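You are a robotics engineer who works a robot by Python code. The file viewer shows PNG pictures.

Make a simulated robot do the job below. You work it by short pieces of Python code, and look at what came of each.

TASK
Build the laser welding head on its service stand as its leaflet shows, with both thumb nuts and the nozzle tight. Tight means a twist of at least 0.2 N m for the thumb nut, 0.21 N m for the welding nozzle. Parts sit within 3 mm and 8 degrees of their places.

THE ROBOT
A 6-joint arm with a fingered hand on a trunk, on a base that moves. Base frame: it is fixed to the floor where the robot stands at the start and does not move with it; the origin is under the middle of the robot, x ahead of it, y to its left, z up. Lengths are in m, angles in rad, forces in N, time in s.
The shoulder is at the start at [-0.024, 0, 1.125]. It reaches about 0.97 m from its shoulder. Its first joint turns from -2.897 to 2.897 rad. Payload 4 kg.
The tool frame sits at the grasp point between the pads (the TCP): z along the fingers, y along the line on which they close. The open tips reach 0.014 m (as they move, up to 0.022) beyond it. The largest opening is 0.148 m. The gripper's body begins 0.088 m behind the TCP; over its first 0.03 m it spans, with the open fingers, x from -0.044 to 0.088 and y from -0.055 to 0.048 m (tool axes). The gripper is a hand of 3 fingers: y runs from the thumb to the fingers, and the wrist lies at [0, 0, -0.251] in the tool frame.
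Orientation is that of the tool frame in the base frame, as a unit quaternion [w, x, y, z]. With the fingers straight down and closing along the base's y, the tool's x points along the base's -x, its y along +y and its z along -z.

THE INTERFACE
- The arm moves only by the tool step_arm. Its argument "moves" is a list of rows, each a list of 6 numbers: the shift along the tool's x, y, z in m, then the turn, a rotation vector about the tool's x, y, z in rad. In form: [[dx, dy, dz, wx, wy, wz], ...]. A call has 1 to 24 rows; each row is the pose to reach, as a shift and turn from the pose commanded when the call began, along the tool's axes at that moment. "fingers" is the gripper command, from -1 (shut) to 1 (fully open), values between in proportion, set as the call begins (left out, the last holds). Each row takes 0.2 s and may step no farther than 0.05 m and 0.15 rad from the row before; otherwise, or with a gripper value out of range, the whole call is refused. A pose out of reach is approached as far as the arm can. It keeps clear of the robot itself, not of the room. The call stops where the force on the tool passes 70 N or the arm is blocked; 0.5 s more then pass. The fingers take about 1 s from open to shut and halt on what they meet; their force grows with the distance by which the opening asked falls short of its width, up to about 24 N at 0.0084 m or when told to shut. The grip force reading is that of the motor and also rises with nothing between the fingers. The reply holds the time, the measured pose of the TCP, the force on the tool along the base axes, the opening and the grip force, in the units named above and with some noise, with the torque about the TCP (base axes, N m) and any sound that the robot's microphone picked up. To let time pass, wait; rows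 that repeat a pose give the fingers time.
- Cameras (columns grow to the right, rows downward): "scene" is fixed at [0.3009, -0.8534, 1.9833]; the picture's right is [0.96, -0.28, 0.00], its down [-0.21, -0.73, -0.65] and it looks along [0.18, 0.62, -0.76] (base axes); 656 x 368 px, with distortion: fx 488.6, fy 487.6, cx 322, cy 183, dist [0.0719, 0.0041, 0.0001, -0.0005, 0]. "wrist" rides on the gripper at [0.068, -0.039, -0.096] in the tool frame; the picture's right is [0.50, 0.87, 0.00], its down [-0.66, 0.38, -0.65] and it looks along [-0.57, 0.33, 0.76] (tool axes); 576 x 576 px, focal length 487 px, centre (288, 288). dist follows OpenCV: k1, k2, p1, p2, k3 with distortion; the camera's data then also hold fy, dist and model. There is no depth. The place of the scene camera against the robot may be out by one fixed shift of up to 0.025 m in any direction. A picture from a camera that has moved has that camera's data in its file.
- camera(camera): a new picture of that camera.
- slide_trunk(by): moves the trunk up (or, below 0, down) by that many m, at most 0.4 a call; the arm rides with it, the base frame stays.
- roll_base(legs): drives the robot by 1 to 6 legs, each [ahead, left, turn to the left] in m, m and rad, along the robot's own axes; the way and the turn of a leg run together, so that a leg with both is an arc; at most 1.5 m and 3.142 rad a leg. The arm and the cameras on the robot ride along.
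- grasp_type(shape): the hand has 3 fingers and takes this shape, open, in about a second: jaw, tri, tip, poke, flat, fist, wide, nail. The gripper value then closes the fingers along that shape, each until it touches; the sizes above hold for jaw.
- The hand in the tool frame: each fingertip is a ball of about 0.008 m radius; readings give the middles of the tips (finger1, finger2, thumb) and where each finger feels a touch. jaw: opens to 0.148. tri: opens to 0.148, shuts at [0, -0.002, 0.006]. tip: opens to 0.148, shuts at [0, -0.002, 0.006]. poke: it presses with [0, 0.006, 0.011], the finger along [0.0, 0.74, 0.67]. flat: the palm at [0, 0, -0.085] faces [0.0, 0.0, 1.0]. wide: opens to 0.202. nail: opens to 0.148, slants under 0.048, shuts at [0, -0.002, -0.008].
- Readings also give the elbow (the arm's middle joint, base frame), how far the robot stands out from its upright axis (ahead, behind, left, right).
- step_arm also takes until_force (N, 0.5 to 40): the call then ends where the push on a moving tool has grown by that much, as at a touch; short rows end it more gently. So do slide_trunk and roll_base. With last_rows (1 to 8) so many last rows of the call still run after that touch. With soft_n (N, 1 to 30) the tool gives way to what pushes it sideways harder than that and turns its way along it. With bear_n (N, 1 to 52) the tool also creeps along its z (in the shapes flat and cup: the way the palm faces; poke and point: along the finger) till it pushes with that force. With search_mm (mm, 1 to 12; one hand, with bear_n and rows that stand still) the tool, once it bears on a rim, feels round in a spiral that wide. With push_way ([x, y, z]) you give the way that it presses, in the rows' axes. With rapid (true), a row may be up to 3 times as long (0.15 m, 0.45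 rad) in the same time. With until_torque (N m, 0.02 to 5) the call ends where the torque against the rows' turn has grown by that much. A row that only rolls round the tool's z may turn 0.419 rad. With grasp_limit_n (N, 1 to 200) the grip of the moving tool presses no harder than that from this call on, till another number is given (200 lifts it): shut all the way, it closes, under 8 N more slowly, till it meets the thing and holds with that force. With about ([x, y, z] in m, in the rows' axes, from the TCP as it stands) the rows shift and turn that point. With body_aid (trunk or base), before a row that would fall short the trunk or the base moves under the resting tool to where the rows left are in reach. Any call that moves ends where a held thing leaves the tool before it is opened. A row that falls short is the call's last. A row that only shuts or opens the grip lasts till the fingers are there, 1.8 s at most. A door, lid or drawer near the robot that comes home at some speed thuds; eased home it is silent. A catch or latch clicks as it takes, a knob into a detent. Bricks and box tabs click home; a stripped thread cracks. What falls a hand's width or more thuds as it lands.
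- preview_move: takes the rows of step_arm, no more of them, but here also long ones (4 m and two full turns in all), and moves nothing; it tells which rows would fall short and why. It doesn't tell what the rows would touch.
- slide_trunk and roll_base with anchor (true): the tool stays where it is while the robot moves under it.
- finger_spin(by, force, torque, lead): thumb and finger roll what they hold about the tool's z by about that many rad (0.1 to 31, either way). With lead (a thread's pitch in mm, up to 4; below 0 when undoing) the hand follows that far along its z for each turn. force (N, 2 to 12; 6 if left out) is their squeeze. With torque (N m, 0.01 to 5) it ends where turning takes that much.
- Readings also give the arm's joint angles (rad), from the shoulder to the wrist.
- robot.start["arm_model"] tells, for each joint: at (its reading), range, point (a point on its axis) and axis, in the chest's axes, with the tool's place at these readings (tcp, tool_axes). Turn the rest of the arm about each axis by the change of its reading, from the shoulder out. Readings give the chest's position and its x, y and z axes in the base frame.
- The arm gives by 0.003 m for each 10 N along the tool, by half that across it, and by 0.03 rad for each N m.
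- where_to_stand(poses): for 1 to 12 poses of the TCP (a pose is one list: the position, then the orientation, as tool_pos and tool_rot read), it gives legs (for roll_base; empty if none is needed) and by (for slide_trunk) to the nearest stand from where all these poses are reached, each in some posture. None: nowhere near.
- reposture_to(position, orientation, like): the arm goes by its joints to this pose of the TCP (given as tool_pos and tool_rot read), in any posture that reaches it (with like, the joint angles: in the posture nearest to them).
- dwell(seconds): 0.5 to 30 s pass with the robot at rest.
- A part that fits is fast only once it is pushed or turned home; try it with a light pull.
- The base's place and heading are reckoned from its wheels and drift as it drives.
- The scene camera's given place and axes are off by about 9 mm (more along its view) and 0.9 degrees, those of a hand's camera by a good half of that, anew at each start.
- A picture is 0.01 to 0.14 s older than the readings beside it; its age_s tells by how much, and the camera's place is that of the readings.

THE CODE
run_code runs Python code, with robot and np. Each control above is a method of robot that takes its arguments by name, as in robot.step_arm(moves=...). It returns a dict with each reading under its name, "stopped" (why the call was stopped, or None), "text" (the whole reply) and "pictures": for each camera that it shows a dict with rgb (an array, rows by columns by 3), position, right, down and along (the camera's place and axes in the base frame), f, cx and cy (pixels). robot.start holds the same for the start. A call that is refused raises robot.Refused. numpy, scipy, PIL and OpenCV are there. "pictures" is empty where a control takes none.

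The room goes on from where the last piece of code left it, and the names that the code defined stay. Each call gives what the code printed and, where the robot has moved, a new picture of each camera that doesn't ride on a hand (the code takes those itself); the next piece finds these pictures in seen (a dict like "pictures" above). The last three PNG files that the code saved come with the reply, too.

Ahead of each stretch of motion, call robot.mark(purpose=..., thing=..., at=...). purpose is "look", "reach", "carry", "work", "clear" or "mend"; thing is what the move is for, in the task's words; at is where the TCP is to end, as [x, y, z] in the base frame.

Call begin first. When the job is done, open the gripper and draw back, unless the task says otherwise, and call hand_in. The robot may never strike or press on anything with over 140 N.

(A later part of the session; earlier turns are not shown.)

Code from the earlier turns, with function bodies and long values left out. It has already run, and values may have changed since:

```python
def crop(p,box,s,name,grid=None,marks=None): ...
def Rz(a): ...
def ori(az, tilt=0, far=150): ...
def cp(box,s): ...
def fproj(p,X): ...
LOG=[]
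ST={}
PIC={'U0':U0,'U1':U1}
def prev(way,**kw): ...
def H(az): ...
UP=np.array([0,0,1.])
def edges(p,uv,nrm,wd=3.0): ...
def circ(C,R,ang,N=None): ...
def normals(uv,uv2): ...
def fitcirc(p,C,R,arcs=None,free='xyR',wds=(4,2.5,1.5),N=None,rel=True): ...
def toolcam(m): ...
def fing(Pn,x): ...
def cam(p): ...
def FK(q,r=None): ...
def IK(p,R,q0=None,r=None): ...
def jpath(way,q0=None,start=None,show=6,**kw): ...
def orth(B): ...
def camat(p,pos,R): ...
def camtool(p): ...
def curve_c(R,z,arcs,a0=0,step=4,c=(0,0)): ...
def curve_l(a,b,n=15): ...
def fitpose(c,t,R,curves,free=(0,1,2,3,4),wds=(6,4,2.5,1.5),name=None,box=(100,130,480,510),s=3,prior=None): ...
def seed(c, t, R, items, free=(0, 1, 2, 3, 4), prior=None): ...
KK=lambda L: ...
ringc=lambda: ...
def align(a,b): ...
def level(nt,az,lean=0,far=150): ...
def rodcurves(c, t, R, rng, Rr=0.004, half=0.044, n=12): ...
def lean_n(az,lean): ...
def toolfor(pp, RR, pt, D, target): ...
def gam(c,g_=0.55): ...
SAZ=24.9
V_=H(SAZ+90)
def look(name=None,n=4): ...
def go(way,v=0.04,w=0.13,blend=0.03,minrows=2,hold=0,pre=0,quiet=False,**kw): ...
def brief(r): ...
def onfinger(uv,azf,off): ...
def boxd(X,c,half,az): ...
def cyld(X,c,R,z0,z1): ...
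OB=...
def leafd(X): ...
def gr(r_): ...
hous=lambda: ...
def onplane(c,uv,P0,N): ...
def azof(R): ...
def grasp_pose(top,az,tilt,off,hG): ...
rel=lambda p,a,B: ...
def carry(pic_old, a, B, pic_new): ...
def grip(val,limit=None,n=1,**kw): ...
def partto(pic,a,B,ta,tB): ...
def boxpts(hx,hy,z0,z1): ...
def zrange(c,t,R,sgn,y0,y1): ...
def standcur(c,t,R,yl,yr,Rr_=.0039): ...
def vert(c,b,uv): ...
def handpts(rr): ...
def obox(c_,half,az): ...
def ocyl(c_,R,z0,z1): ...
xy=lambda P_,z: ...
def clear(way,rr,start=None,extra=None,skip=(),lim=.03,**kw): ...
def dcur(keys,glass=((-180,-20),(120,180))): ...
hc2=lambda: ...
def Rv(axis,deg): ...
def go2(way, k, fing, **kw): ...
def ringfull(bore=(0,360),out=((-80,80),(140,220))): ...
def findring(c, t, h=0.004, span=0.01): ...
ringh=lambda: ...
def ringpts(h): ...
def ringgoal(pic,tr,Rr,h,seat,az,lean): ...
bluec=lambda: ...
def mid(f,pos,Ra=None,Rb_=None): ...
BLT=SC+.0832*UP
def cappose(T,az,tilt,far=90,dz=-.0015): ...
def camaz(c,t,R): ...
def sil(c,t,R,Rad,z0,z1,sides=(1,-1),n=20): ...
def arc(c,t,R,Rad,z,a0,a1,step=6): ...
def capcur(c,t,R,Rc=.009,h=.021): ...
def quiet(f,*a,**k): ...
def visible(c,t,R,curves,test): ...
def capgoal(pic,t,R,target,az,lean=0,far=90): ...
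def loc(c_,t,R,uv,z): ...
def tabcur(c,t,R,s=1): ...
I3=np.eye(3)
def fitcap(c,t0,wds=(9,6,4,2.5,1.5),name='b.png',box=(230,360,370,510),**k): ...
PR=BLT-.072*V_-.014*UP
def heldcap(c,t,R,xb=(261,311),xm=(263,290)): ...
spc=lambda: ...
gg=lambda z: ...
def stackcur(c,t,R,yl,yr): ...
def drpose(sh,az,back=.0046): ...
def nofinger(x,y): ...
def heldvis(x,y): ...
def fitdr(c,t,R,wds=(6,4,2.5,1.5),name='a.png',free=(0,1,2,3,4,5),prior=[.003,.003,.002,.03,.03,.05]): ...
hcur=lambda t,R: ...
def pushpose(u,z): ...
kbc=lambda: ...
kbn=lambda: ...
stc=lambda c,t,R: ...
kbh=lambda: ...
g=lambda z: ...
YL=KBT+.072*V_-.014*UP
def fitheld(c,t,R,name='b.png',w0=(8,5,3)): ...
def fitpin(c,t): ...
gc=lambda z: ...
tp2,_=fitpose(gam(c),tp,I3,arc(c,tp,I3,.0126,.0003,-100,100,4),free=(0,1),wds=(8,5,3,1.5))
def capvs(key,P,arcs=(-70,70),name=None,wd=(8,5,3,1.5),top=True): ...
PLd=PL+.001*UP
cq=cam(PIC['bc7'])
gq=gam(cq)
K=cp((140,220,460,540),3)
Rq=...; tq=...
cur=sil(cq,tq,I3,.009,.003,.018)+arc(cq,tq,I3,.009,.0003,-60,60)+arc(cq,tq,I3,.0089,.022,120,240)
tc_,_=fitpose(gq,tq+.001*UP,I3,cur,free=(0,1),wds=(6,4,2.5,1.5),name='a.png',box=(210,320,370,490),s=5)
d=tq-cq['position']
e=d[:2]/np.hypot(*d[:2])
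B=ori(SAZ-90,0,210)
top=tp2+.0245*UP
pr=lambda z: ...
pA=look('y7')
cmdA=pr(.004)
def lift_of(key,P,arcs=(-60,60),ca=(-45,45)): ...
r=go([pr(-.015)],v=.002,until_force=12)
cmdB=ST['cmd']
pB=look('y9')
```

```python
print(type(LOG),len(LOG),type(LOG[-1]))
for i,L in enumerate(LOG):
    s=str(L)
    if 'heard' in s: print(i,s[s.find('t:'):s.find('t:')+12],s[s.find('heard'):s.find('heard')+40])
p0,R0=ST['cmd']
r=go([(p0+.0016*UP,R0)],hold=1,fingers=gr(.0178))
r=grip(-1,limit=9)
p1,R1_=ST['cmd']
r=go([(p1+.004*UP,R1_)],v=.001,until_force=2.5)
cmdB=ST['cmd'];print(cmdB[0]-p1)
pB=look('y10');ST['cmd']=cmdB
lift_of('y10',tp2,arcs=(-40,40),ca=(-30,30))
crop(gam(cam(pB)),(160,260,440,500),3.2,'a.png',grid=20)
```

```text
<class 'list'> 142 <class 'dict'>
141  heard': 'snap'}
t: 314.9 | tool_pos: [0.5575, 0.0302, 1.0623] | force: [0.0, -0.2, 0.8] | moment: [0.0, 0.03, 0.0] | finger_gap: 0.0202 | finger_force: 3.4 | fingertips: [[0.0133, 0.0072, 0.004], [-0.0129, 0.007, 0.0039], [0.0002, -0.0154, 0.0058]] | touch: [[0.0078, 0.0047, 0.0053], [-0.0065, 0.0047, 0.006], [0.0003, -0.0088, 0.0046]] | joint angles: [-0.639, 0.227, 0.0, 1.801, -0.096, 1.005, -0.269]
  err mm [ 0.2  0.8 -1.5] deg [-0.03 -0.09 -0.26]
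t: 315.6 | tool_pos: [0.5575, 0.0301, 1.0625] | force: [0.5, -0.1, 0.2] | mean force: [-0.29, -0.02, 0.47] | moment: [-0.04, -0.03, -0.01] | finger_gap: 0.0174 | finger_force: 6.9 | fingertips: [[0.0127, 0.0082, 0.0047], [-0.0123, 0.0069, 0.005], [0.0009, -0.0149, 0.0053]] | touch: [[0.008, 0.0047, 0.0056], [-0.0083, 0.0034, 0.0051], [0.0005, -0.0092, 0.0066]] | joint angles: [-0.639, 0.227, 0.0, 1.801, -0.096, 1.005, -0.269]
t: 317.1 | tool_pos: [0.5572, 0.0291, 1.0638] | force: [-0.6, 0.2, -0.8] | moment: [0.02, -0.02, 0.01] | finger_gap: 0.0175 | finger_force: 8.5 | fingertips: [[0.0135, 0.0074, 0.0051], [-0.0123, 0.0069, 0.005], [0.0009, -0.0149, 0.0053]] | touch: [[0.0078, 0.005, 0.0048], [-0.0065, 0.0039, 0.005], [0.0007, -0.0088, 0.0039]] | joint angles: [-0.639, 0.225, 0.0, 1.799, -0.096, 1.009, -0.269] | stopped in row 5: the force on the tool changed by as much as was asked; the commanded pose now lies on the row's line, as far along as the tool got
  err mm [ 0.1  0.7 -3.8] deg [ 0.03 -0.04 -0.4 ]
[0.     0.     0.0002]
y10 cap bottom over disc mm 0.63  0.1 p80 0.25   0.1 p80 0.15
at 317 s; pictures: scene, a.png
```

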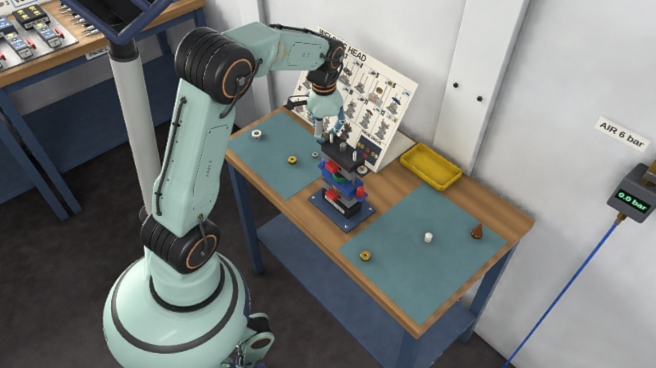

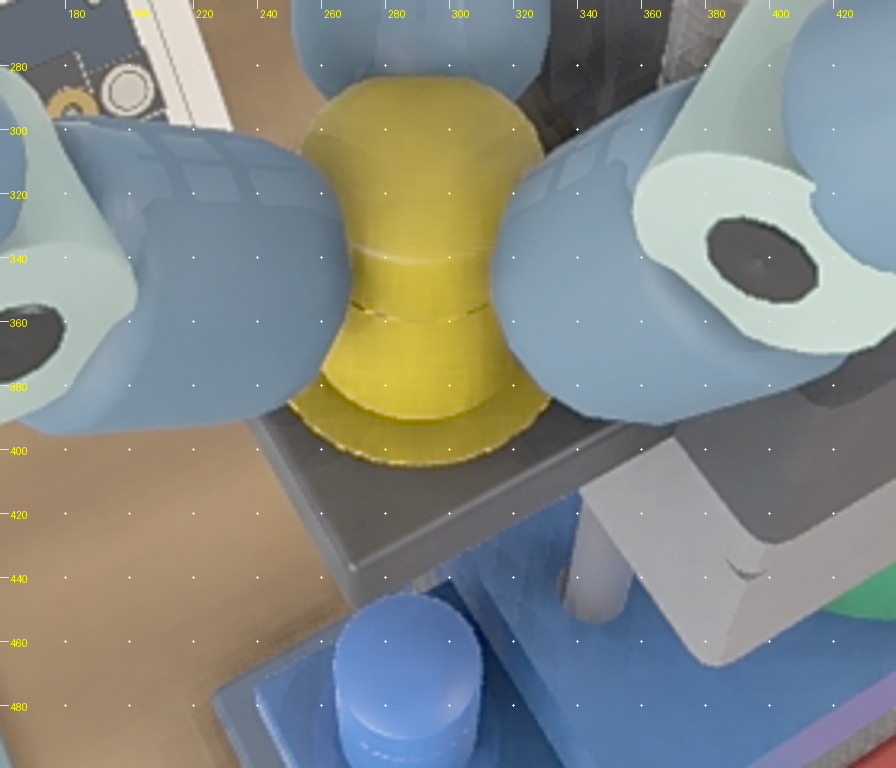

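```python
OB['ycapS']=ocyl(YL,.009,YL[2],YL[2]+.0235)
PLd=BLT+.072*V_-.014*UP
OB['blueT']=obox(BLT-.018*UP,(.016,.087,.004),SAZ);OB['bcapS']=ocyl(PLd,.009,PLd[2],PLd[2]+.0245);OB['rcapS']=ocyl(PR,.009,PR[2],PR[2]+.0245)
def sidegrip(top,az,tilt,d=.002,dz=-.0015):
    R=ori(az,tilt,90);x=np.sqrt(.0145**2-d*d);rf=x/.866;yf=rf/2
    F=top+dz*UP+d*H(az)   # midpoint of the two finger tips
    rt=(.0145+d)/np.cos(np.radians(tilt))-yf
    return (F-R@[0,yf,.006],R),[rf,rf,rt]
for tl in(26,28,30,32,35):
    f,rr=sidegrip(PLd+.024*UP,SAZ-90,tl);q,e,ok=IK(*f,np.array([-.8,.5,0,1.7,-.6,1.,2.2]))
    print(tl,np.round(rr,4),q.round(2),ok,'thumb over tab',round((f[0]+f[1]@[0,-rr[2],.006]-PLd)[2]*1000,1));clear([],rr,start=f,lim=.02,skip=('bcapS',));clear([],.023,start=f,lim=.02)
f,rr=sidegrip(PR+.024*UP,SAZ+90,32);print(IK(*f,np.array([0,.5,0,1.7,.6,1.,-2.2])))
```

```text
26 [0.0166 0.0166 0.0101] [-0.85  0.5   0.    1.8  -0.6   1.04  2.38] True thumb over tab 14.5
clear {'rodL': (15, 'f10', 0.0), 'blueS': (8, 'f20', 0.0), 'blueT': (6, 'th0', 0.0), 'h2': (9, 'f11', 0.0), 'kbS': (20, 'f22', 0.0), 'kbT': (6, 'f22', 0.0), 'ycapS': (-1, 'palm', 0.0)}
clear {'rodL': (16, 'f10', 0.0), 'blueS': (6, 'f10', 0.0), 'blueT': (6, 'th0', 0.0), 'bcapS': (3, 'f10', 0.0), 'h2': (8, 'f21', 0.0), 'kbS': (19, 'f12', 0.0), 'kbT': (7, 'f22', 0.0), 'ycapS': (-1, 'palm', 0.0)}
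28 [0.0166 0.0166 0.0104] [-0.87  0.52  0.    1.79 -0.63  1.07  2.41] True thumb over tab 13.7
clear {'rodL': (15, 'f20', 0.0), 'blueS': (8, 'f20', 0.0), 'blueT': (6, 'th0', 0.0), 'h2': (10, 'f21', 0.0), 'kbT': (7, 'f22', 0.0), 'ycapS': (1, 'palm', 0.0)}
clear {'rodL': (16, 'f10', 0.0), 'blueS': (7, 'f10', 0.0), 'blueT': (5, 'th0', 0.0), 'bcapS': (3, 'f20', 0.0), 'h2': (9, 'f11', 0.0), 'kbT': (8, 'f12', 0.0), 'ycapS': (1, 'palm', 0.0)}
30 [0.0166 0.0166 0.0108] [-0.88  0.53  0.    1.78 -0.65  1.1   2.43] True thumb over tab 13.0
clear {'rodL': (15, 'f10', 0.0), 'blueS': (8, 'f20', 0.0), 'blueT': (5, 'th0', 0.0), 'h2': (11, 'f11', 0.0), 'kbT': (8, 'f22', 0.0), 'ycapS': (2, 'palm', 0.0)}
clear {'rodL': (16, 'f10', 0.0), 'blueS': (7, 'f10', 0.0), 'blueT': (4, 'th0', 0.0), 'bcapS': (3, 'f10', 0.0), 'h2': (10, 'f11', 0.0), 'kbT': (9, 'f22', 0.0), 'ycapS': (2, 'palm', 0.0)}
32 [0.0166 0.0166 0.0112] [-0.89  0.55  0.    1.77 -0.67  1.12  2.45] True thumb over tab 12.2
clear {'rodL': (15, 'f20', 0.0), 'blueS': (8, 'f20', 0.0), 'blueT': (4, 'th0', 0.0), 'h2': (12, 'f21', 0.0), 'kbT': (9, 'f22', 0.0), 'ycapS': (5, 'palm', 0.0)}
clear {'rodL': (16, 'f20', 0.0), 'blueS': (7, 'f20', 0.0), 'blueT': (3, 'th0', 0.0), 'bcapS': (3, 'f20', 0.0), 'h2': (12, 'f11', 0.0), 'kbT': (10, 'f22', 0.0), 'ycapS': (5, 'palm', 0.0)}
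35 [0.0166 0.0166 0.0119] [-0.91  0.57  0.    1.75 -0.7   1.17  2.49] True thumb over tab 10.9
clear {'rodL': (16, 'f20', 0.0), 'blueS': (8, 'f10', 0.0), 'blueT': (3, 'th0', 0.0), 'h2': (14, 'f21', 0.0), 'kbT': (12, 'f22', 0.0), 'ycapS': (10, 'palm', 0.0)}
clear {'rodL': (17, 'f20', 0.0), 'blueS': (7, 'f10', 0.0), 'blueT': (2, 'th0', 0.0), 'bcapS': (3, 'f20', 0.0), 'h2': (13, 'f21', 0.0), 'kbT': (12, 'f22', 0.0), 'ycapS': (10, 'palm', 0.0)}
(array([-0.0169,  0.4918,  0.    ,  1.7888,  0.5857,  1.0589, -2.3695]), np.float64(1.1699036506101533e-08), True)
at 317 s; pictures: none, as the robot has not moved
```

```python
def sidegrip(top,az,tilt,d=.002,dz=-.0015,far=90):
    R=ori(az,tilt,far);x=np.sqrt(.0145**2-d*d);rf=x/.866;yf=rf/2
    F=top+dz*UP+d*H(az);rt=(.0145+d)/np.cos(np.radians(tilt))-yf
    rr={90:[rf,rf,rt],210:[rt,rf,rf]}[far]
    return (F-R@(H(far)*yf+[0,0,.006]),R),rr
for tl in(33,35,37,39):
    f,rr=sidegrip(PLd+.024*UP,SAZ-90,tl,far=210);q,e,ok=IK(*f,np.array([-.8,.5,0,1.7,-.6,1.,.2]))
    print(tl,np.round(rr,4),q.round(2),ok);clear([],rr,start=f,lim=.02,skip=('bcapS',));clear([],.023,start=f,lim=.02)
```

```text
33 [0.0114 0.0166 0.0166] [-0.9   0.56  0.    1.77 -0.68  1.14  0.37] True
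clear {'rodL': (16, 'f20', 0.0), 'blueS': (8, 'th0', 0.0), 'blueT': (4, 'f10', 0.0), 'h2': (13, 'f21', 0.0), 'kbT': (10, 'th2', 0.0), 'ycapS': (4, 'palm', 0.0)}
clear {'rodL': (16, 'th0', 0.0), 'blueS': (7, 'th0', 0.0), 'blueT': (3, 'f10', 0.0), 'bcapS': (3, 'f20', 0.0), 'h2': (12, 'f21', 0.0), 'kbT': (11, 'f22', 0.0), 'ycapS': (4, 'palm', 0.0)}
35 [0.0119 0.0166 0.0166] [-0.91  0.57  0.    1.75 -0.7   1.17  0.39] True
clear {'rodL': (16, 'th0', 0.0), 'blueS': (8, 'th0', 0.0), 'blueT': (3, 'f10', 0.0), 'h2': (14, 'f21', 0.0), 'kbT': (12, 'th2', 0.0), 'ycapS': (7, 'palm', 0.0)}
clear {'rodL': (17, 'th0', 0.0), 'blueS': (7, 'th0', 0.0), 'blueT': (2, 'f10', 0.0), 'bcapS': (3, 'th0', 0.0), 'h2': (13, 'f21', 0.0), 'kbT': (12, 'th2', 0.0), 'ycapS': (7, 'palm', 0.0)}
37 [0.0124 0.0166 0.0166] [-0.92  0.59  0.    1.74 -0.72  1.19  0.41] True
clear {'rodL': (16, 'f20', 0.0), 'blueS': (8, 'th0', 0.0), 'blueT': (2, 'f10', 0.0), 'h2': (15, 'f21', 0.0), 'kbT': (13, 'f22', 0.0), 'ycapS': (10, 'palm', 0.0)}
clear {'rodL': (17, 'th0', 0.0), 'blueS': (7, 'f20', 0.0), 'blueT': (1, 'f10', 0.0), 'bcapS': (3, 'th0', 0.0), 'h2': (14, 'f21', 0.0), 'kbT': (14, 'th2', 0.0), 'ycapS': (10, 'palm', 0.0)}
39 [0.0129 0.0166 0.0166] [-0.93  0.61  0.    1.73 -0.74  1.22  0.43] True
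clear {'rodL': (16, 'th0', 0.0), 'blueS': (8, 'th0', 0.0), 'blueT': (1, 'f10', 0.0), 'h2': (16, 'f21', 0.0), 'kbT': (15, 'th2', 0.0), 'ycapS': (13, 'palm', 0.0)}
clear {'rodL': (17, 'th0', 0.0), 'blueS': (8, 'th0', 0.0), 'blueT': (0, 'f10', 0.0), 'bcapS': (3, 'th0', 0.0), 'h2': (15, 'f21', 0.0), 'kbT': (16, 'th2', 0.0), 'ycapS': (13, 'palm', 0.0)}
at 317 s; pictures: none, as the robot has not moved
```

```python
f,rr=sidegrip(PLd+.024*UP,SAZ-90,35,far=210);B=f[1]
pre_=(f[0]-.035*B[:,2]+.004*V_,B)
p0,R0=ST['cmd']
w1=[(p0+.018*UP+.003*V_,R0)]
w2=[(p0+.022*UP+.04*V_,ori(SAZ-90,12,210)),(p0-.02*UP+.062*V_,ori(SAZ-90,30,210)),pre_]
jpath(w1+w2);clear(w1+w2,.023,lim=.03);clear([f],.023,start=pre_,lim=.02)
```

```text
rows 8 bad 0 min|j5| 1.01 max step [0.1  0.08 0.   0.04 0.12 0.07 0.15] end [-0.96  0.55  0.    1.7  -0.66  1.25  0.37]
clear {'rodL': (11, 'th0', 0.0), 'bcapS': (26, 'f20', 8.0), 'h2': (20, 'f20', 0.0), 'kbS': (-2, 'f20', 0.0), 'kbT': (11, 'f20', 6.75), 'ycapS': (5, 'f10', 0.0)}
clear {'rodL': (17, 'f20', 2.0), 'blueS': (7, 'f20', 2.0), 'blueT': (2, 'f10', 2.0), 'bcapS': (3, 'f20', 2.0), 'h2': (13, 'f21', 2.0), 'kbT': (12, 'f22', 2.0), 'ycapS': (7, 'palm', 2.0)}
at 317 s; pictures: none, as the robot has not moved
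```

```python
robot.mark(purpose='clear',thing='yellow cap',at=w1[-1][0].tolist())
r=grip(gr(.0205),limit=200)
r=go(w1,v=.009)
pq=look('y11');lift_of('y11',tp2)
robot.mark(purpose='mend',thing='blue cap',at=f[0].tolist())
r=go(w2,v=.026,w=.1,blend=.015,fingers=gr(.023))
p=look('p1');c=cam(p)
crop(gam(cam(pq)),(160,260,440,500),3.2,'b.png',grid=20)
crop(gam(c),(0,0,576,576),1.8,'a.png',grid=40,marks=fproj(c,np.vstack([k[0] for k in capcur(c,PLd,I3,.009,.022)])+PLd+.002*UP))
```

```text
t: 318.2 | tool_pos: [0.5582, 0.0293, 1.0649] | force: [0.0, 0.6, 1.1] | mean force: [0.08, 0.49, -0.45] | moment: [0.0, 0.01, 0.02] | finger_gap: 0.0232 | finger_force: 0.2 | fingertips: [[0.0173, 0.0098, 0.0058], [-0.0158, 0.0106, 0.0059], [0.0008, -0.0187, 0.0058]] | touch: [-, -, [-0.0049, -0.0228, 0.0134]] | joint angles: [-0.639, 0.225, 0.0, 1.798, -0.096, 1.011, -0.269]
t: 319.4 | tool_pos: [0.557, 0.0328, 1.0818] | force: [0.3, -0.2, 0.3] | moment: [0.01, 0.0, 0.04] | finger_gap: 0.0242 | finger_force: 0.1 | fingertips: [[0.0173, 0.0098, 0.0058], [-0.0171, 0.0102, 0.0052], [0.0001, -0.0198, 0.006]] | joint angles: [-0.649, 0.208, 0.0, 1.77, -0.094, 1.056, -0.264]
  err mm [ 0.2  1.3 -0.4] deg [-0.01 -0.04 -0.46]
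y11 cap bottom over disc mm 0.43  0.12 p80 0.19  0.09 p80 0.13
t: 321.7 | tool_pos: [0.5436, 0.0587, 0.9903] | force: [0.5, 0.9, -0.3] | moment: [0.02, -0.01, -0.02] | finger_gap: 0.0303 | finger_force: 0.0 | fingertips: [[0.0201, 0.0118, 0.0055], [-0.0196, 0.0104, 0.006], [-0.0002, -0.0233, 0.0061]] | joint angles: [-0.956, 0.557, 0.0, 1.693, -0.665, 1.25, 0.356]
  err mm [ 0.3 -0.   0.6] deg [-0.3   0.33  0.47]
at 322 s; pictures: scene, b.png, a.png
```

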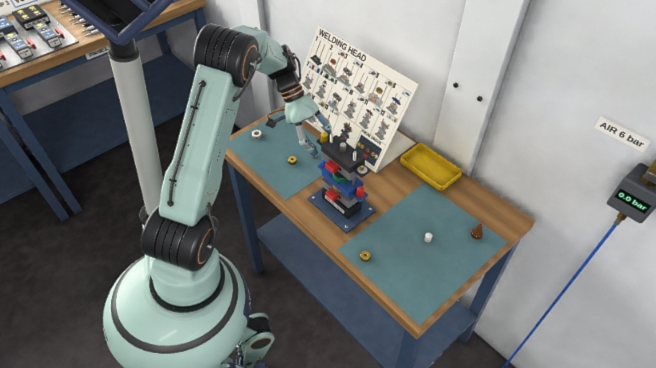

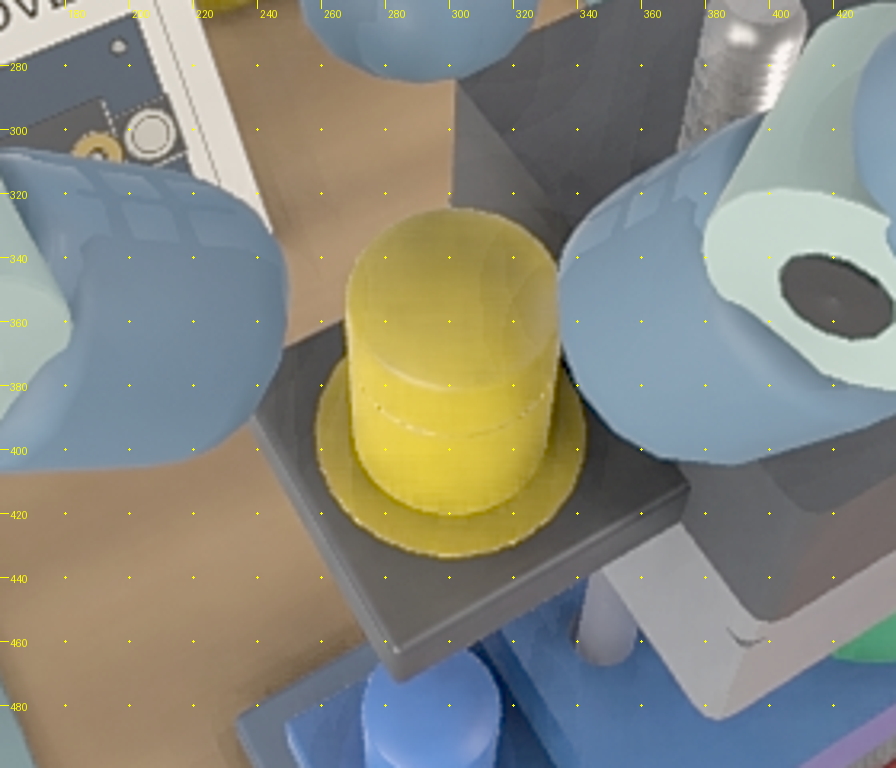

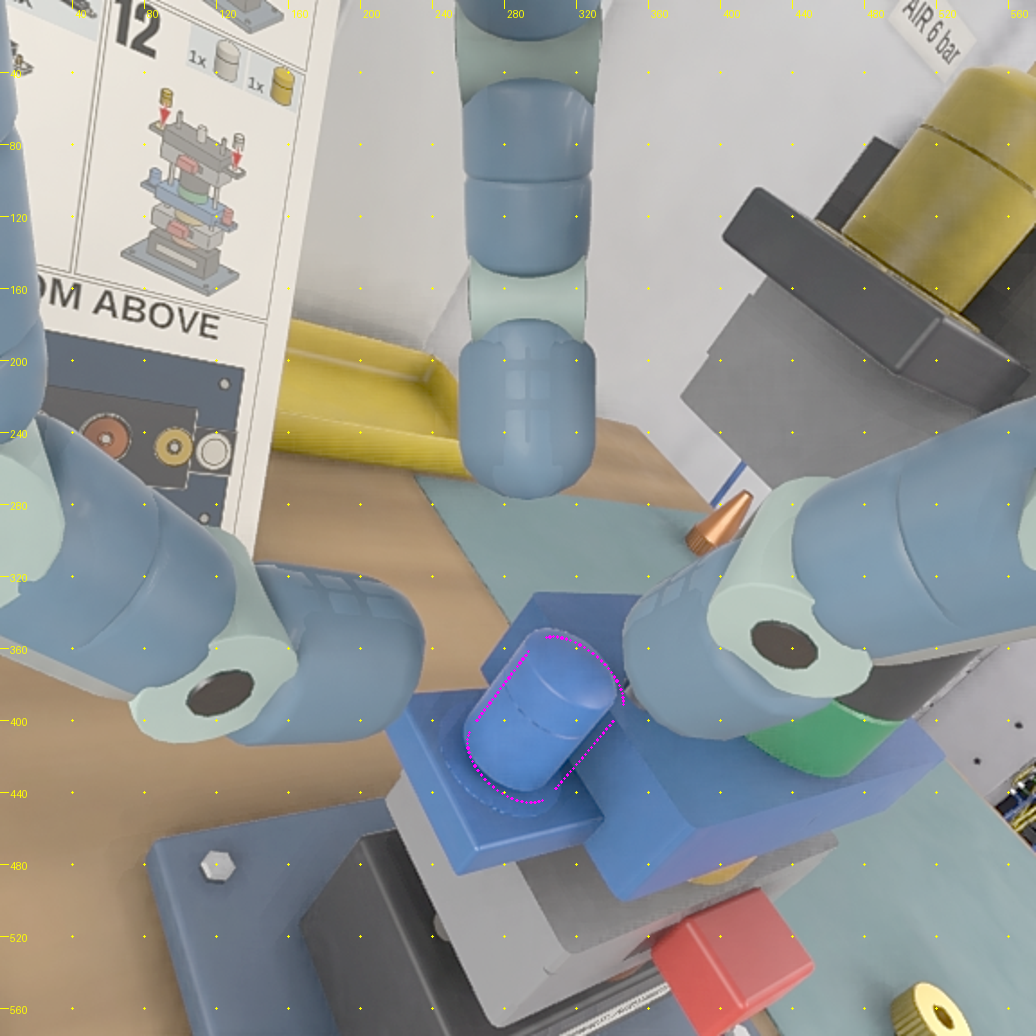

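```python
K=cp((0,0,576,576),1.8)
t0=PLd+.002*UP
tq,_=seed(c,t0,I3,[(.009,.0003,[K(466,725),K(490,775),K(530,790)]),(.0089,.022,[K(553,630),K(595,648),K(616,690)])],free=(0,1,2),prior=[.003,.003,.003,1,1,1])
tq,_=fitpose(gam(c),tq,I3,capcur(c,tq,I3,.009,.022),free=(0,1,2),wds=(3,2,1.5),name='b.png',box=(210,320,380,500),s=5)
print(tq-t0)
f,rr=sidegrip(tq+.022*UP,SAZ-90,35,far=210)
r=go([f],v=.008,until_force=3)
p=look('p2');c=cam(p)
cur=visible(c,tq,I3,capcur(c,tq,I3,.009,.022),lambda x,y:248<x<340)
tq2,_=fitpose(gam(c),tq,I3,cur,free=(0,1,2),wds=(5,3,1.5),name='a.png',box=(160,200,460,460),s=3.4)
print(rel(p,tq2+.022*UP,I3)[0],f[1].T@(tq+.022*UP-f[0]))
```

```text
seed rms 0.5
fit [0.5592 0.0307 0.9397] rot [0. 0. 0.] med 0.18 p80 0.26 sd [0.0002 0.0002 0.0002]
[0.0017 0.0008 0.0003]
t: 323.7 | tool_pos: [0.5561, 0.039, 0.9611] | force: [0.1, 0.1, 0.2] | moment: [-0.01, -0.01, 0.02] | finger_gap: 0.0303 | finger_force: 0.0 | fingertips: [[0.0201, 0.0118, 0.0055], [-0.0196, 0.0104, 0.006], [-0.0002, -0.0233, 0.0061]] | joint angles: [-0.909, 0.579, 0.0, 1.745, -0.705, 1.168, 0.387]
  err mm [0.2 1.  0.4] deg [0.04 0.08 0.03]
fit [0.5586 0.0322 0.9401] rot [0. 0. 0.] med 0.11 p80 0.27 sd [0.0003 0.0002 0.0002]
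[-0.0061 -0.0037  0.0033] [-0.0065 -0.0038  0.0036]
at 324 s; pictures: scene, b.png, a.png
```

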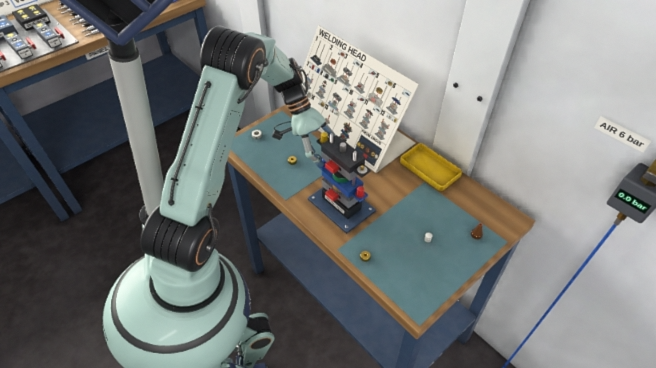

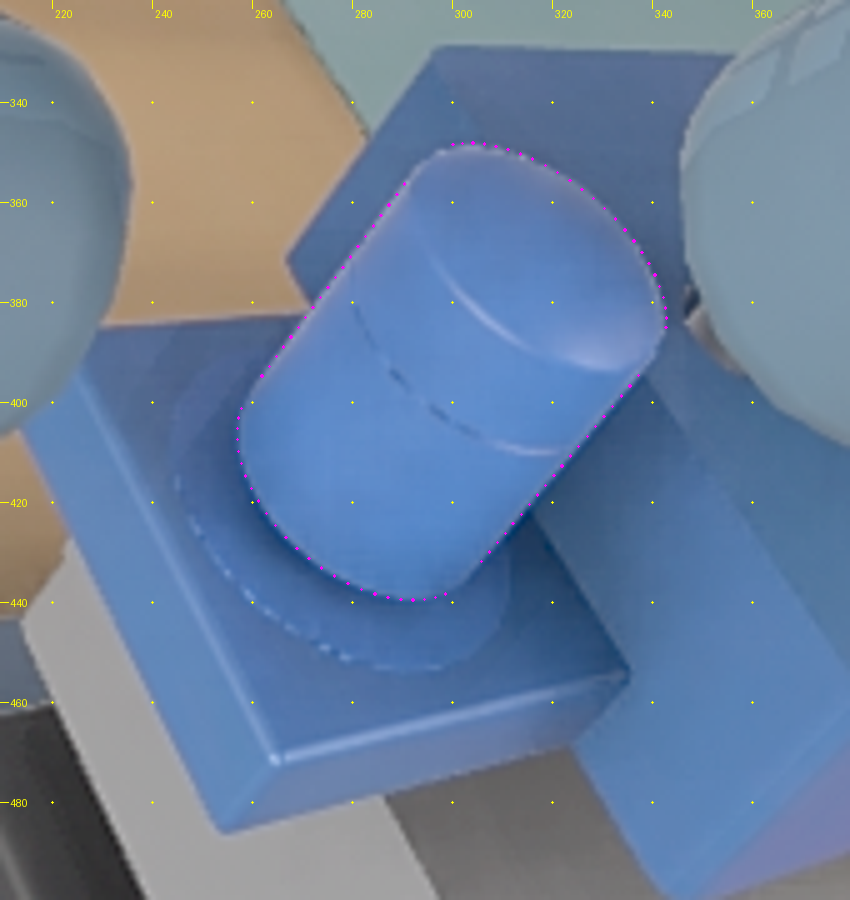

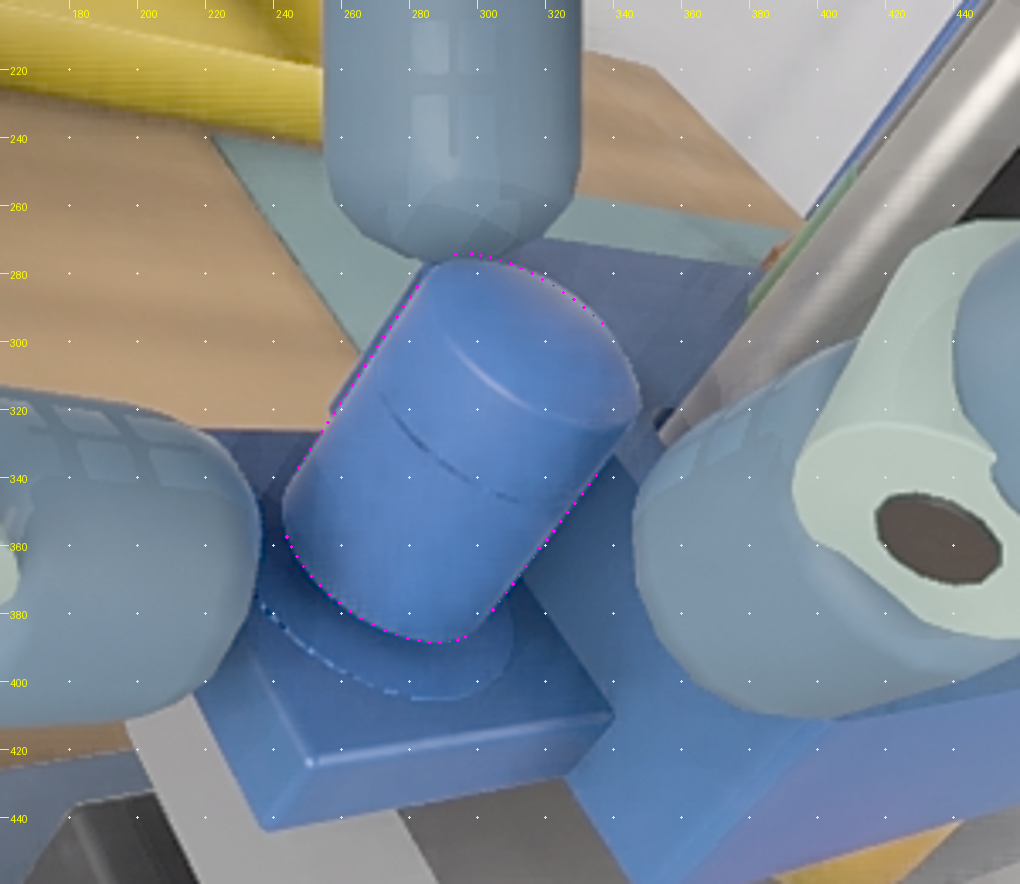

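```python
robot.mark(purpose='work',thing='blue cap',at=(ST['cmd'][0]-.002*UP).tolist())
r=grip(-1,limit=20)
p1,B=ST['cmd']
r=go([(p1-.010*UP,B)],v=.002,until_force=16)
cmdB=ST['cmd'];print(cmdB[0]-p1)
pB=look('p3');ST['cmd']=cmdB
crop(gam(cam(pB)),(160,200,460,460),3.4,'a.png',grid=20)
```

```text
t: 325.0 | tool_pos: [0.556, 0.039, 0.9616] | force: [0.3, 0.9, 0.3] | mean force: [-0.12, 0.19, 0.42] | moment: [0.03, -0.02, 0.02] | finger_gap: 0.0195 | finger_force: 13.2 | fingertips: [[0.0104, 0.0044, 0.0034], [-0.0117, 0.0098, 0.0057], [0.0008, -0.016, 0.0053]] | touch: [[0.0067, 0.003, 0.0079], [-0.0093, 0.0051, 0.0046], [-0.0023, -0.011, 0.0047]] | joint angles: [-0.909, 0.578, 0.0, 1.747, -0.705, 1.168, 0.387]
t: 326.6 | tool_pos: [0.5555, 0.041, 0.9554] | force: [-1.5, 1.9, 11.4] | moment: [-0.02, 0.0, 0.01] | finger_gap: 0.0194 | finger_force: 20.2 | fingertips: [[0.0085, 0.0041, 0.0006], [-0.013, 0.0076, 0.0048], [0.0008, -0.016, 0.0053]] | touch: [[0.0065, 0.0008, 0.0087], [-0.0115, 0.0027, 0.005], [-0.0014, -0.0116, 0.0052]] | joint angles: [-0.908, 0.593, 0.0, 1.738, -0.703, 1.162, 0.396] | heard: snap
  err mm [-0.2  0.8  4.9] deg [ 0.11 -0.12 -0.5 ]
[ 0.    0.   -0.01]
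at 327 s; pictures: scene, a.png
```

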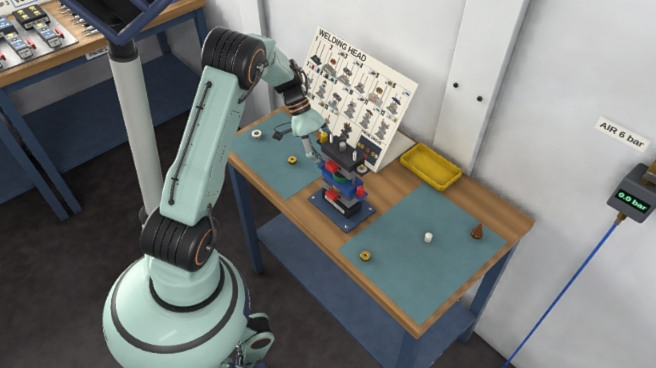

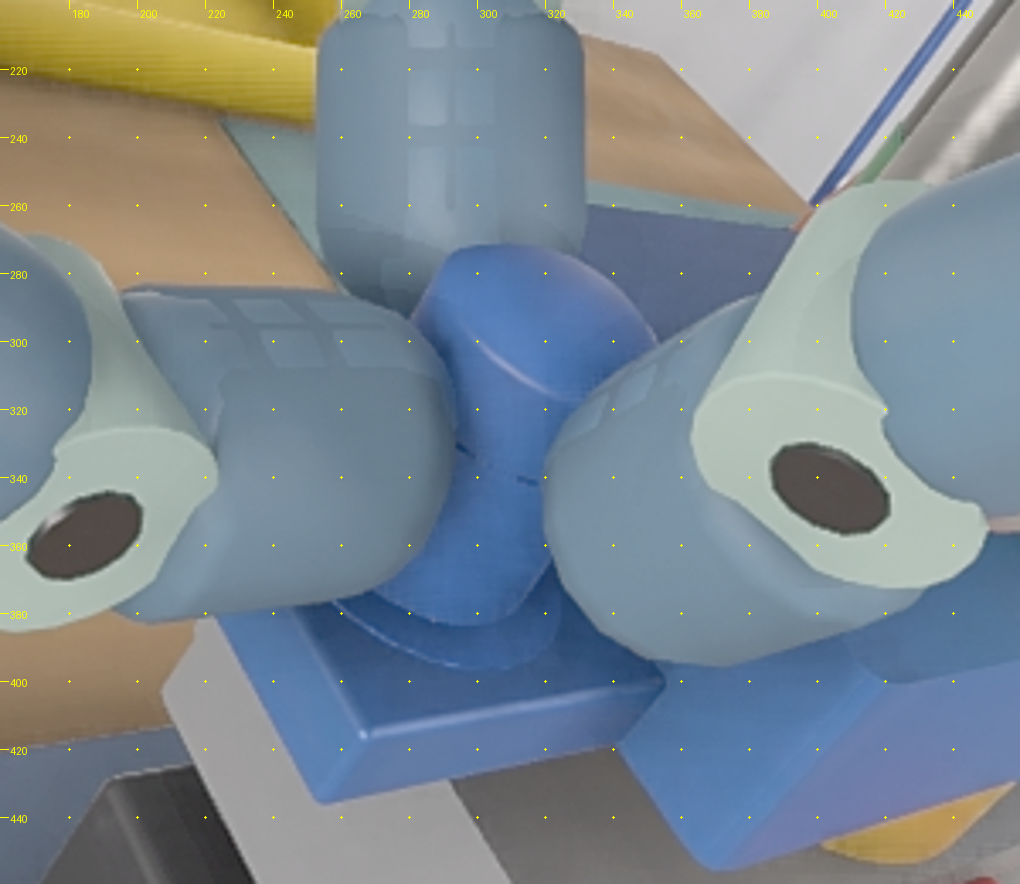

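```python
p1,B=ST['cmd']
r=go([(p1+.0062*UP,B)],v=.003)
p2_,B=ST['cmd']
r=go([(p2_+.005*UP,B)],v=.001,until_force=max(1.5,2.5+r['force'][2]))
cmdB=ST['cmd'];print(cmdB[0]-p2_)
pB=look('p4');ST['cmd']=cmdB
crop(gam(cam(pB)),(160,200,460,460),3.4,'a.png',grid=20)
```

```text
t: 327.7 | tool_pos: [0.5545, 0.04, 0.9581] | force: [-1.6, 1.9, 1.0] | moment: [0.11, 0.06, 0.04] | finger_gap: 0.0195 | finger_force: 20.3 | fingertips: [[0.0088, 0.0038, 0.0027], [-0.013, 0.0076, 0.0048], [0.0008, -0.016, 0.0053]] | touch: [[0.0072, 0.0014, 0.0101], [-0.011, 0.0037, 0.0048], [-0.0013, -0.0125, 0.0049]] | joint angles: [-0.906, 0.586, 0.0, 1.74, -0.7, 1.164, 0.391]
  err mm [-0.3  0.2  0.9] deg [ 0.27  0.02 -0.39]
t: 329.3 | tool_pos: [0.5549, 0.0384, 0.96] | force: [-0.7, 2.5, 0.1] | moment: [0.17, 0.08, 0.04] | finger_gap: 0.0189 | finger_force: 20.0 | fingertips: [[0.0089, 0.0048, 0.0018], [-0.0127, 0.0087, 0.005], [0.0008, -0.016, 0.0053]] | touch: [[0.0073, 0.0019, 0.0097], [-0.0096, 0.0037, 0.005], [-0.0022, -0.0119, 0.0046]] | joint angles: [-0.906, 0.579, 0.0, 1.745, -0.698, 1.162, 0.387]
  err mm [-0.4 -0.3 -1.6] deg [ 0.37  0.14 -0.46]
[0.    0.    0.005]
at 329 s; pictures: scene, a.png
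```

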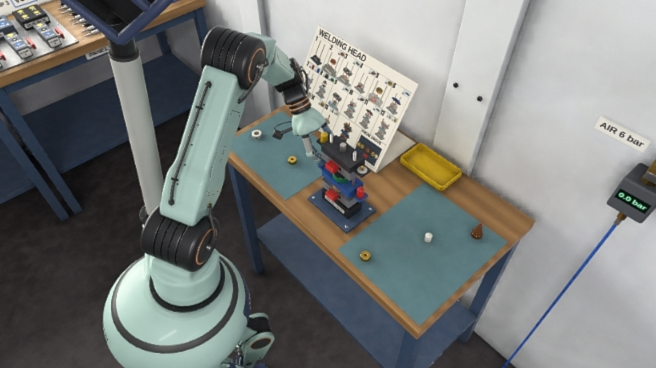

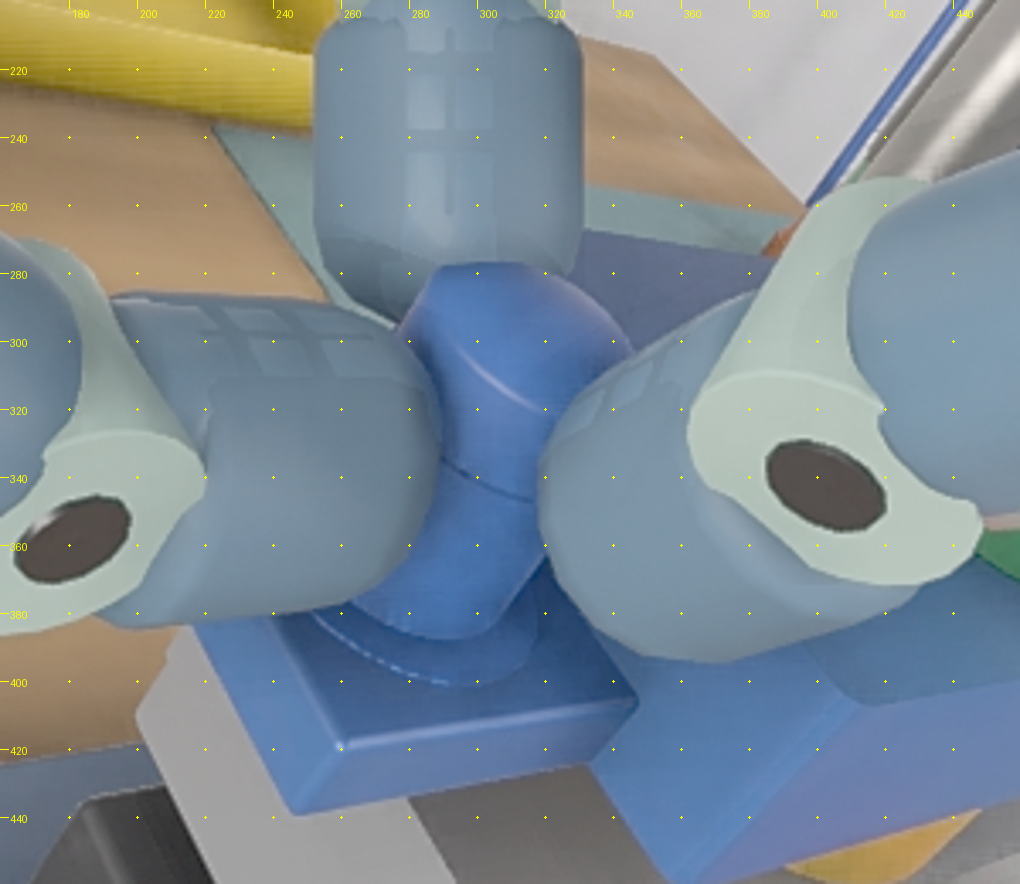

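```python
p2_,B=ST['cmd']
r=go([(p2_+.004*UP,B)],v=.0015,until_force=2.5)
cmdB=ST['cmd'];print(cmdB[0]-p2_)
pB=look('p5');ST['cmd']=cmdB
crop(gam(cam(pB)),(160,200,460,460),3.4,'a.png',grid=20)
```

```text
t: 330.4 | tool_pos: [0.555, 0.0406, 0.96] | force: [-1.6, 3.9, 0.7] | moment: [0.09, 0.03, 0.0] | finger_gap: 0.0182 | finger_force: 19.7 | fingertips: [[0.0065, 0.0045, 0.0012], [-0.0093, 0.0092, 0.0039], [0.0005, -0.0129, 0.0041]] | touch: [[0.0039, 0.0045, 0.0099], [-0.0076, 0.0047, 0.0047], [-0.0014, -0.0096, 0.004]] | joint angles: [-0.908, 0.579, 0.0, 1.742, -0.698, 1.168, 0.389] | heard: pop | stopped in row 3: the force on the tool changed by as much as was asked; the commanded pose now lies on the row's line, as far along as the tool got
  err mm [-1.   0.5 -4.8] deg [ 0.14  0.01 -0.49]
[0. 0. 0.]
at 330 s; pictures: scene, a.png
```

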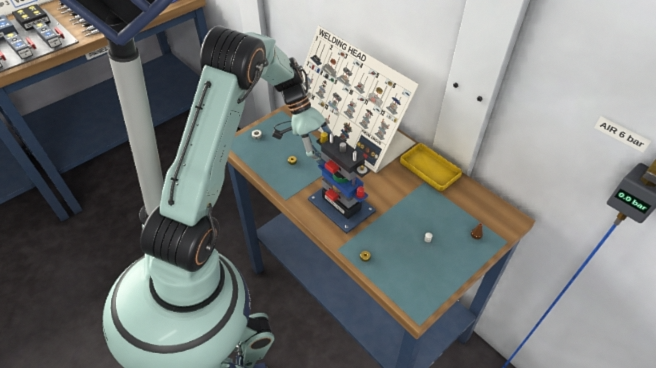

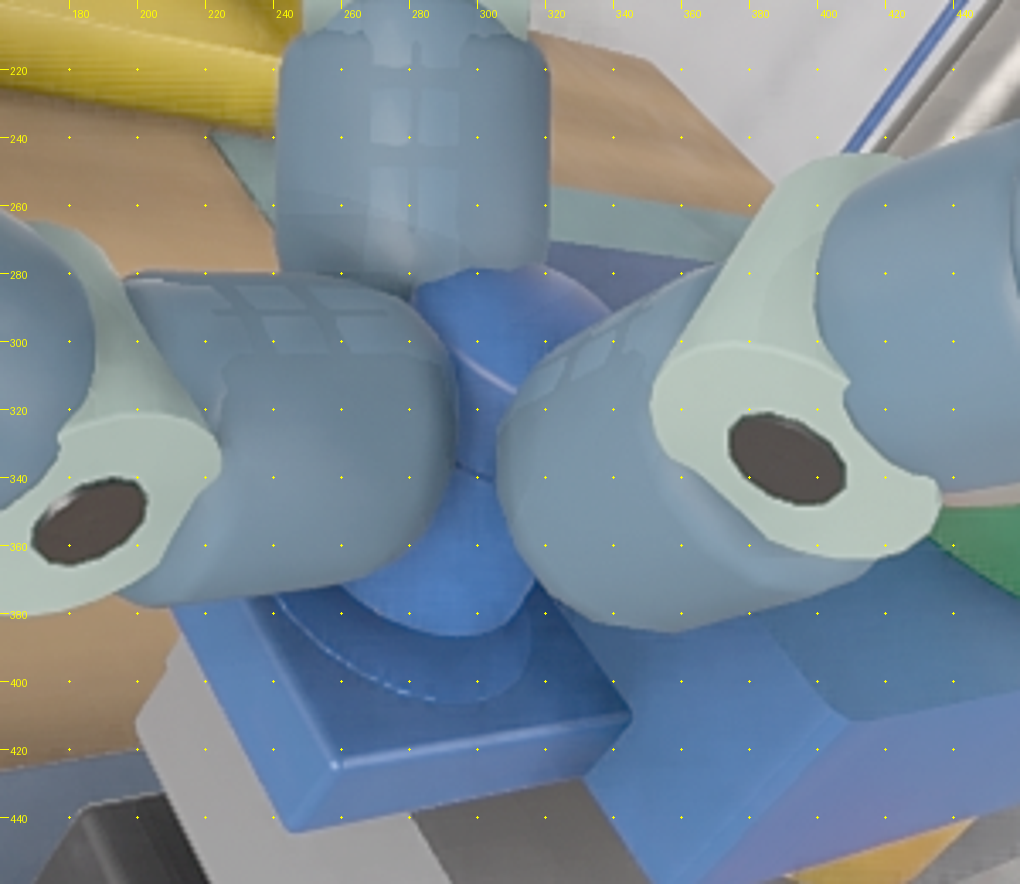

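```python
robot.mark(purpose='mend',thing='blue cap',at=ST['cmd'][0].tolist())
r=grip(gr(.022),limit=200)
p=look('p6');c=cam(p)
cur=visible(c,tq2,I3,capcur(c,tq2,I3,.009,.022),lambda x,y:250<x<340)
tq3,Rq3=fitpose(gam(c),tq2,I3,cur,free=(0,1,2,3,4),wds=(7,5,3,1.5),name='a.png',box=(160,200,460,460),s=3.4,prior=[.002,.002,.002,.03,.03,.03])
print(rel(p,tq3+.022*UP,I3)[0],Rq3[:,2])
f,rr=sidegrip(tq3+.022*UP,SAZ-90,34,d=.001,dz=-.001,far=210);print(f[0]-ST['cmd'][0],rr)
clear([f,(f[0]+.009*UP,f[1])],rr,lim=.02,skip=('bcapS',))
```

```text
t: 332.1 | tool_pos: [0.5551, 0.0403, 0.9599] | force: [-0.3, -0.7, -0.1] | mean force: [-0.38, 0.76, 0.05] | moment: [-0.01, 0.0, 0.01] | finger_gap: 0.0266 | finger_force: 0.1 | fingertips: [[0.0168, 0.0102, 0.0052], [-0.0187, 0.011, 0.0056], [-0.0007, -0.0214, 0.0063]] | joint angles: [-0.908, 0.581, 0.0, 1.74, -0.7, 1.171, 0.391]
fit [0.5548 0.0318 0.9424] rot [0.65 3.92 0.  ] med 0.17 p80 0.36 sd [0.0008 0.0006 0.0005 0.0234 0.0233]
[-0.0049 -0.0053  0.0012] [ 0.0684 -0.0114  0.9976]
[-0.0032  0.0017  0.0023] [np.float64(0.010344486665153817), np.float64(0.01670378307331343), np.float64(0.01670378307331343)]
clear {'rodL': (16, 'th0', 0.0), 'blueS': (9, 'f20', 0.0), 'blueT': (5, 'f10', 0.0), 'h2': (12, 'f20', 2.0), 'kbT': (10, 'f22', 2.0), 'ycapS': (8, 'palm', 0.0)}
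at 332 s; pictures: scene, a.png
```

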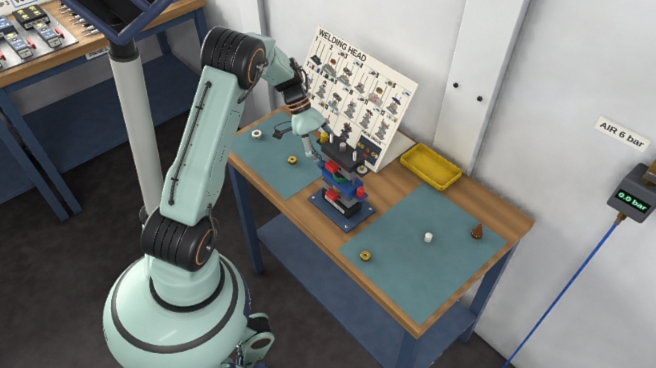

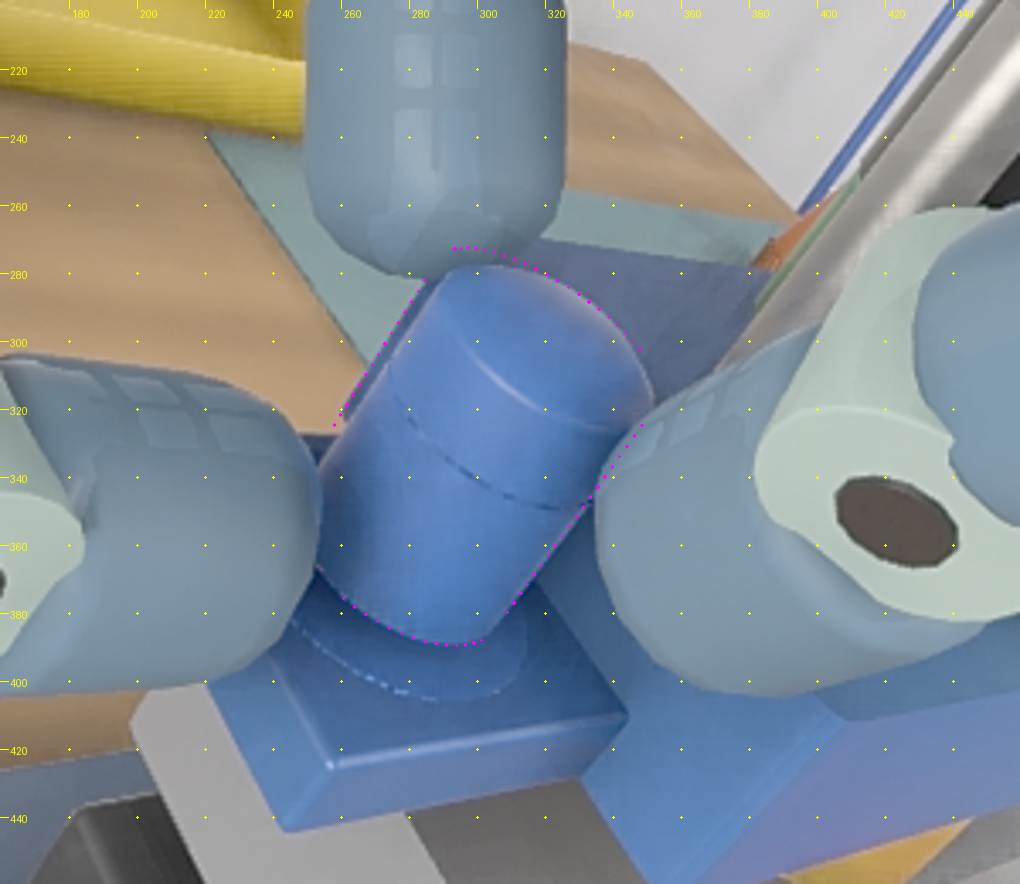

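```python
K=cp((160,200,460,460),3.4)
tq3,_=seed(c,tq2,I3,[(.009,.0003,[K(345,598),K(400,635),K(455,645),K(490,632)]),(.0089,.022,[K(490,265),K(560,283),K(620,328),K(652,385)])],free=(0,1,2),prior=[.002,.002,.002,1,1,1])
cur=visible(c,tq3,I3,capcur(c,tq3,I3,.009,.022),lambda x,y:256<x<346)
tq3,Rq3=fitpose(gam(c),tq3,I3,cur,free=(0,1,2),wds=(2,1.5),name='a.png',box=(160,200,460,460),s=3.4,prior=[.002,.002,.002,.03,.03,.03])
print(rel(p,tq3+.022*UP,I3)[0],tq3-tq2)
f,rr=sidegrip(tq3+.022*UP,SAZ-90,34,d=.001,dz=-.001,far=210);print(f[0]-ST['cmd'][0],rr)
clear([f,(f[0]+.009*UP,f[1])],rr,lim=.02,skip=('bcapS',))
```

```text
seed rms 0.66
fit [0.5577 0.0299 0.9406] rot [0. 0. 0.] med 0.07 p80 0.34 sd [0.0002 0.0001 0.0002]
[-0.007  -0.0044  0.0044] [-0.0009 -0.0023  0.0005]
[-0.0003 -0.0002  0.0005] [np.float64(0.010344486665153817), np.float64(0.01670378307331343), np.float64(0.01670378307331343)]
clear {'rodL': (16, 'th0', 2.0), 'blueS': (9, 'f20', 0.0), 'blueT': (5, 'f10', 0.0), 'h2': (10, 'f20', 2.0), 'kbT': (10, 'th2', 2.0), 'ycapS': (8, 'palm', 0.0)}
at 332 s; pictures: a.png
```

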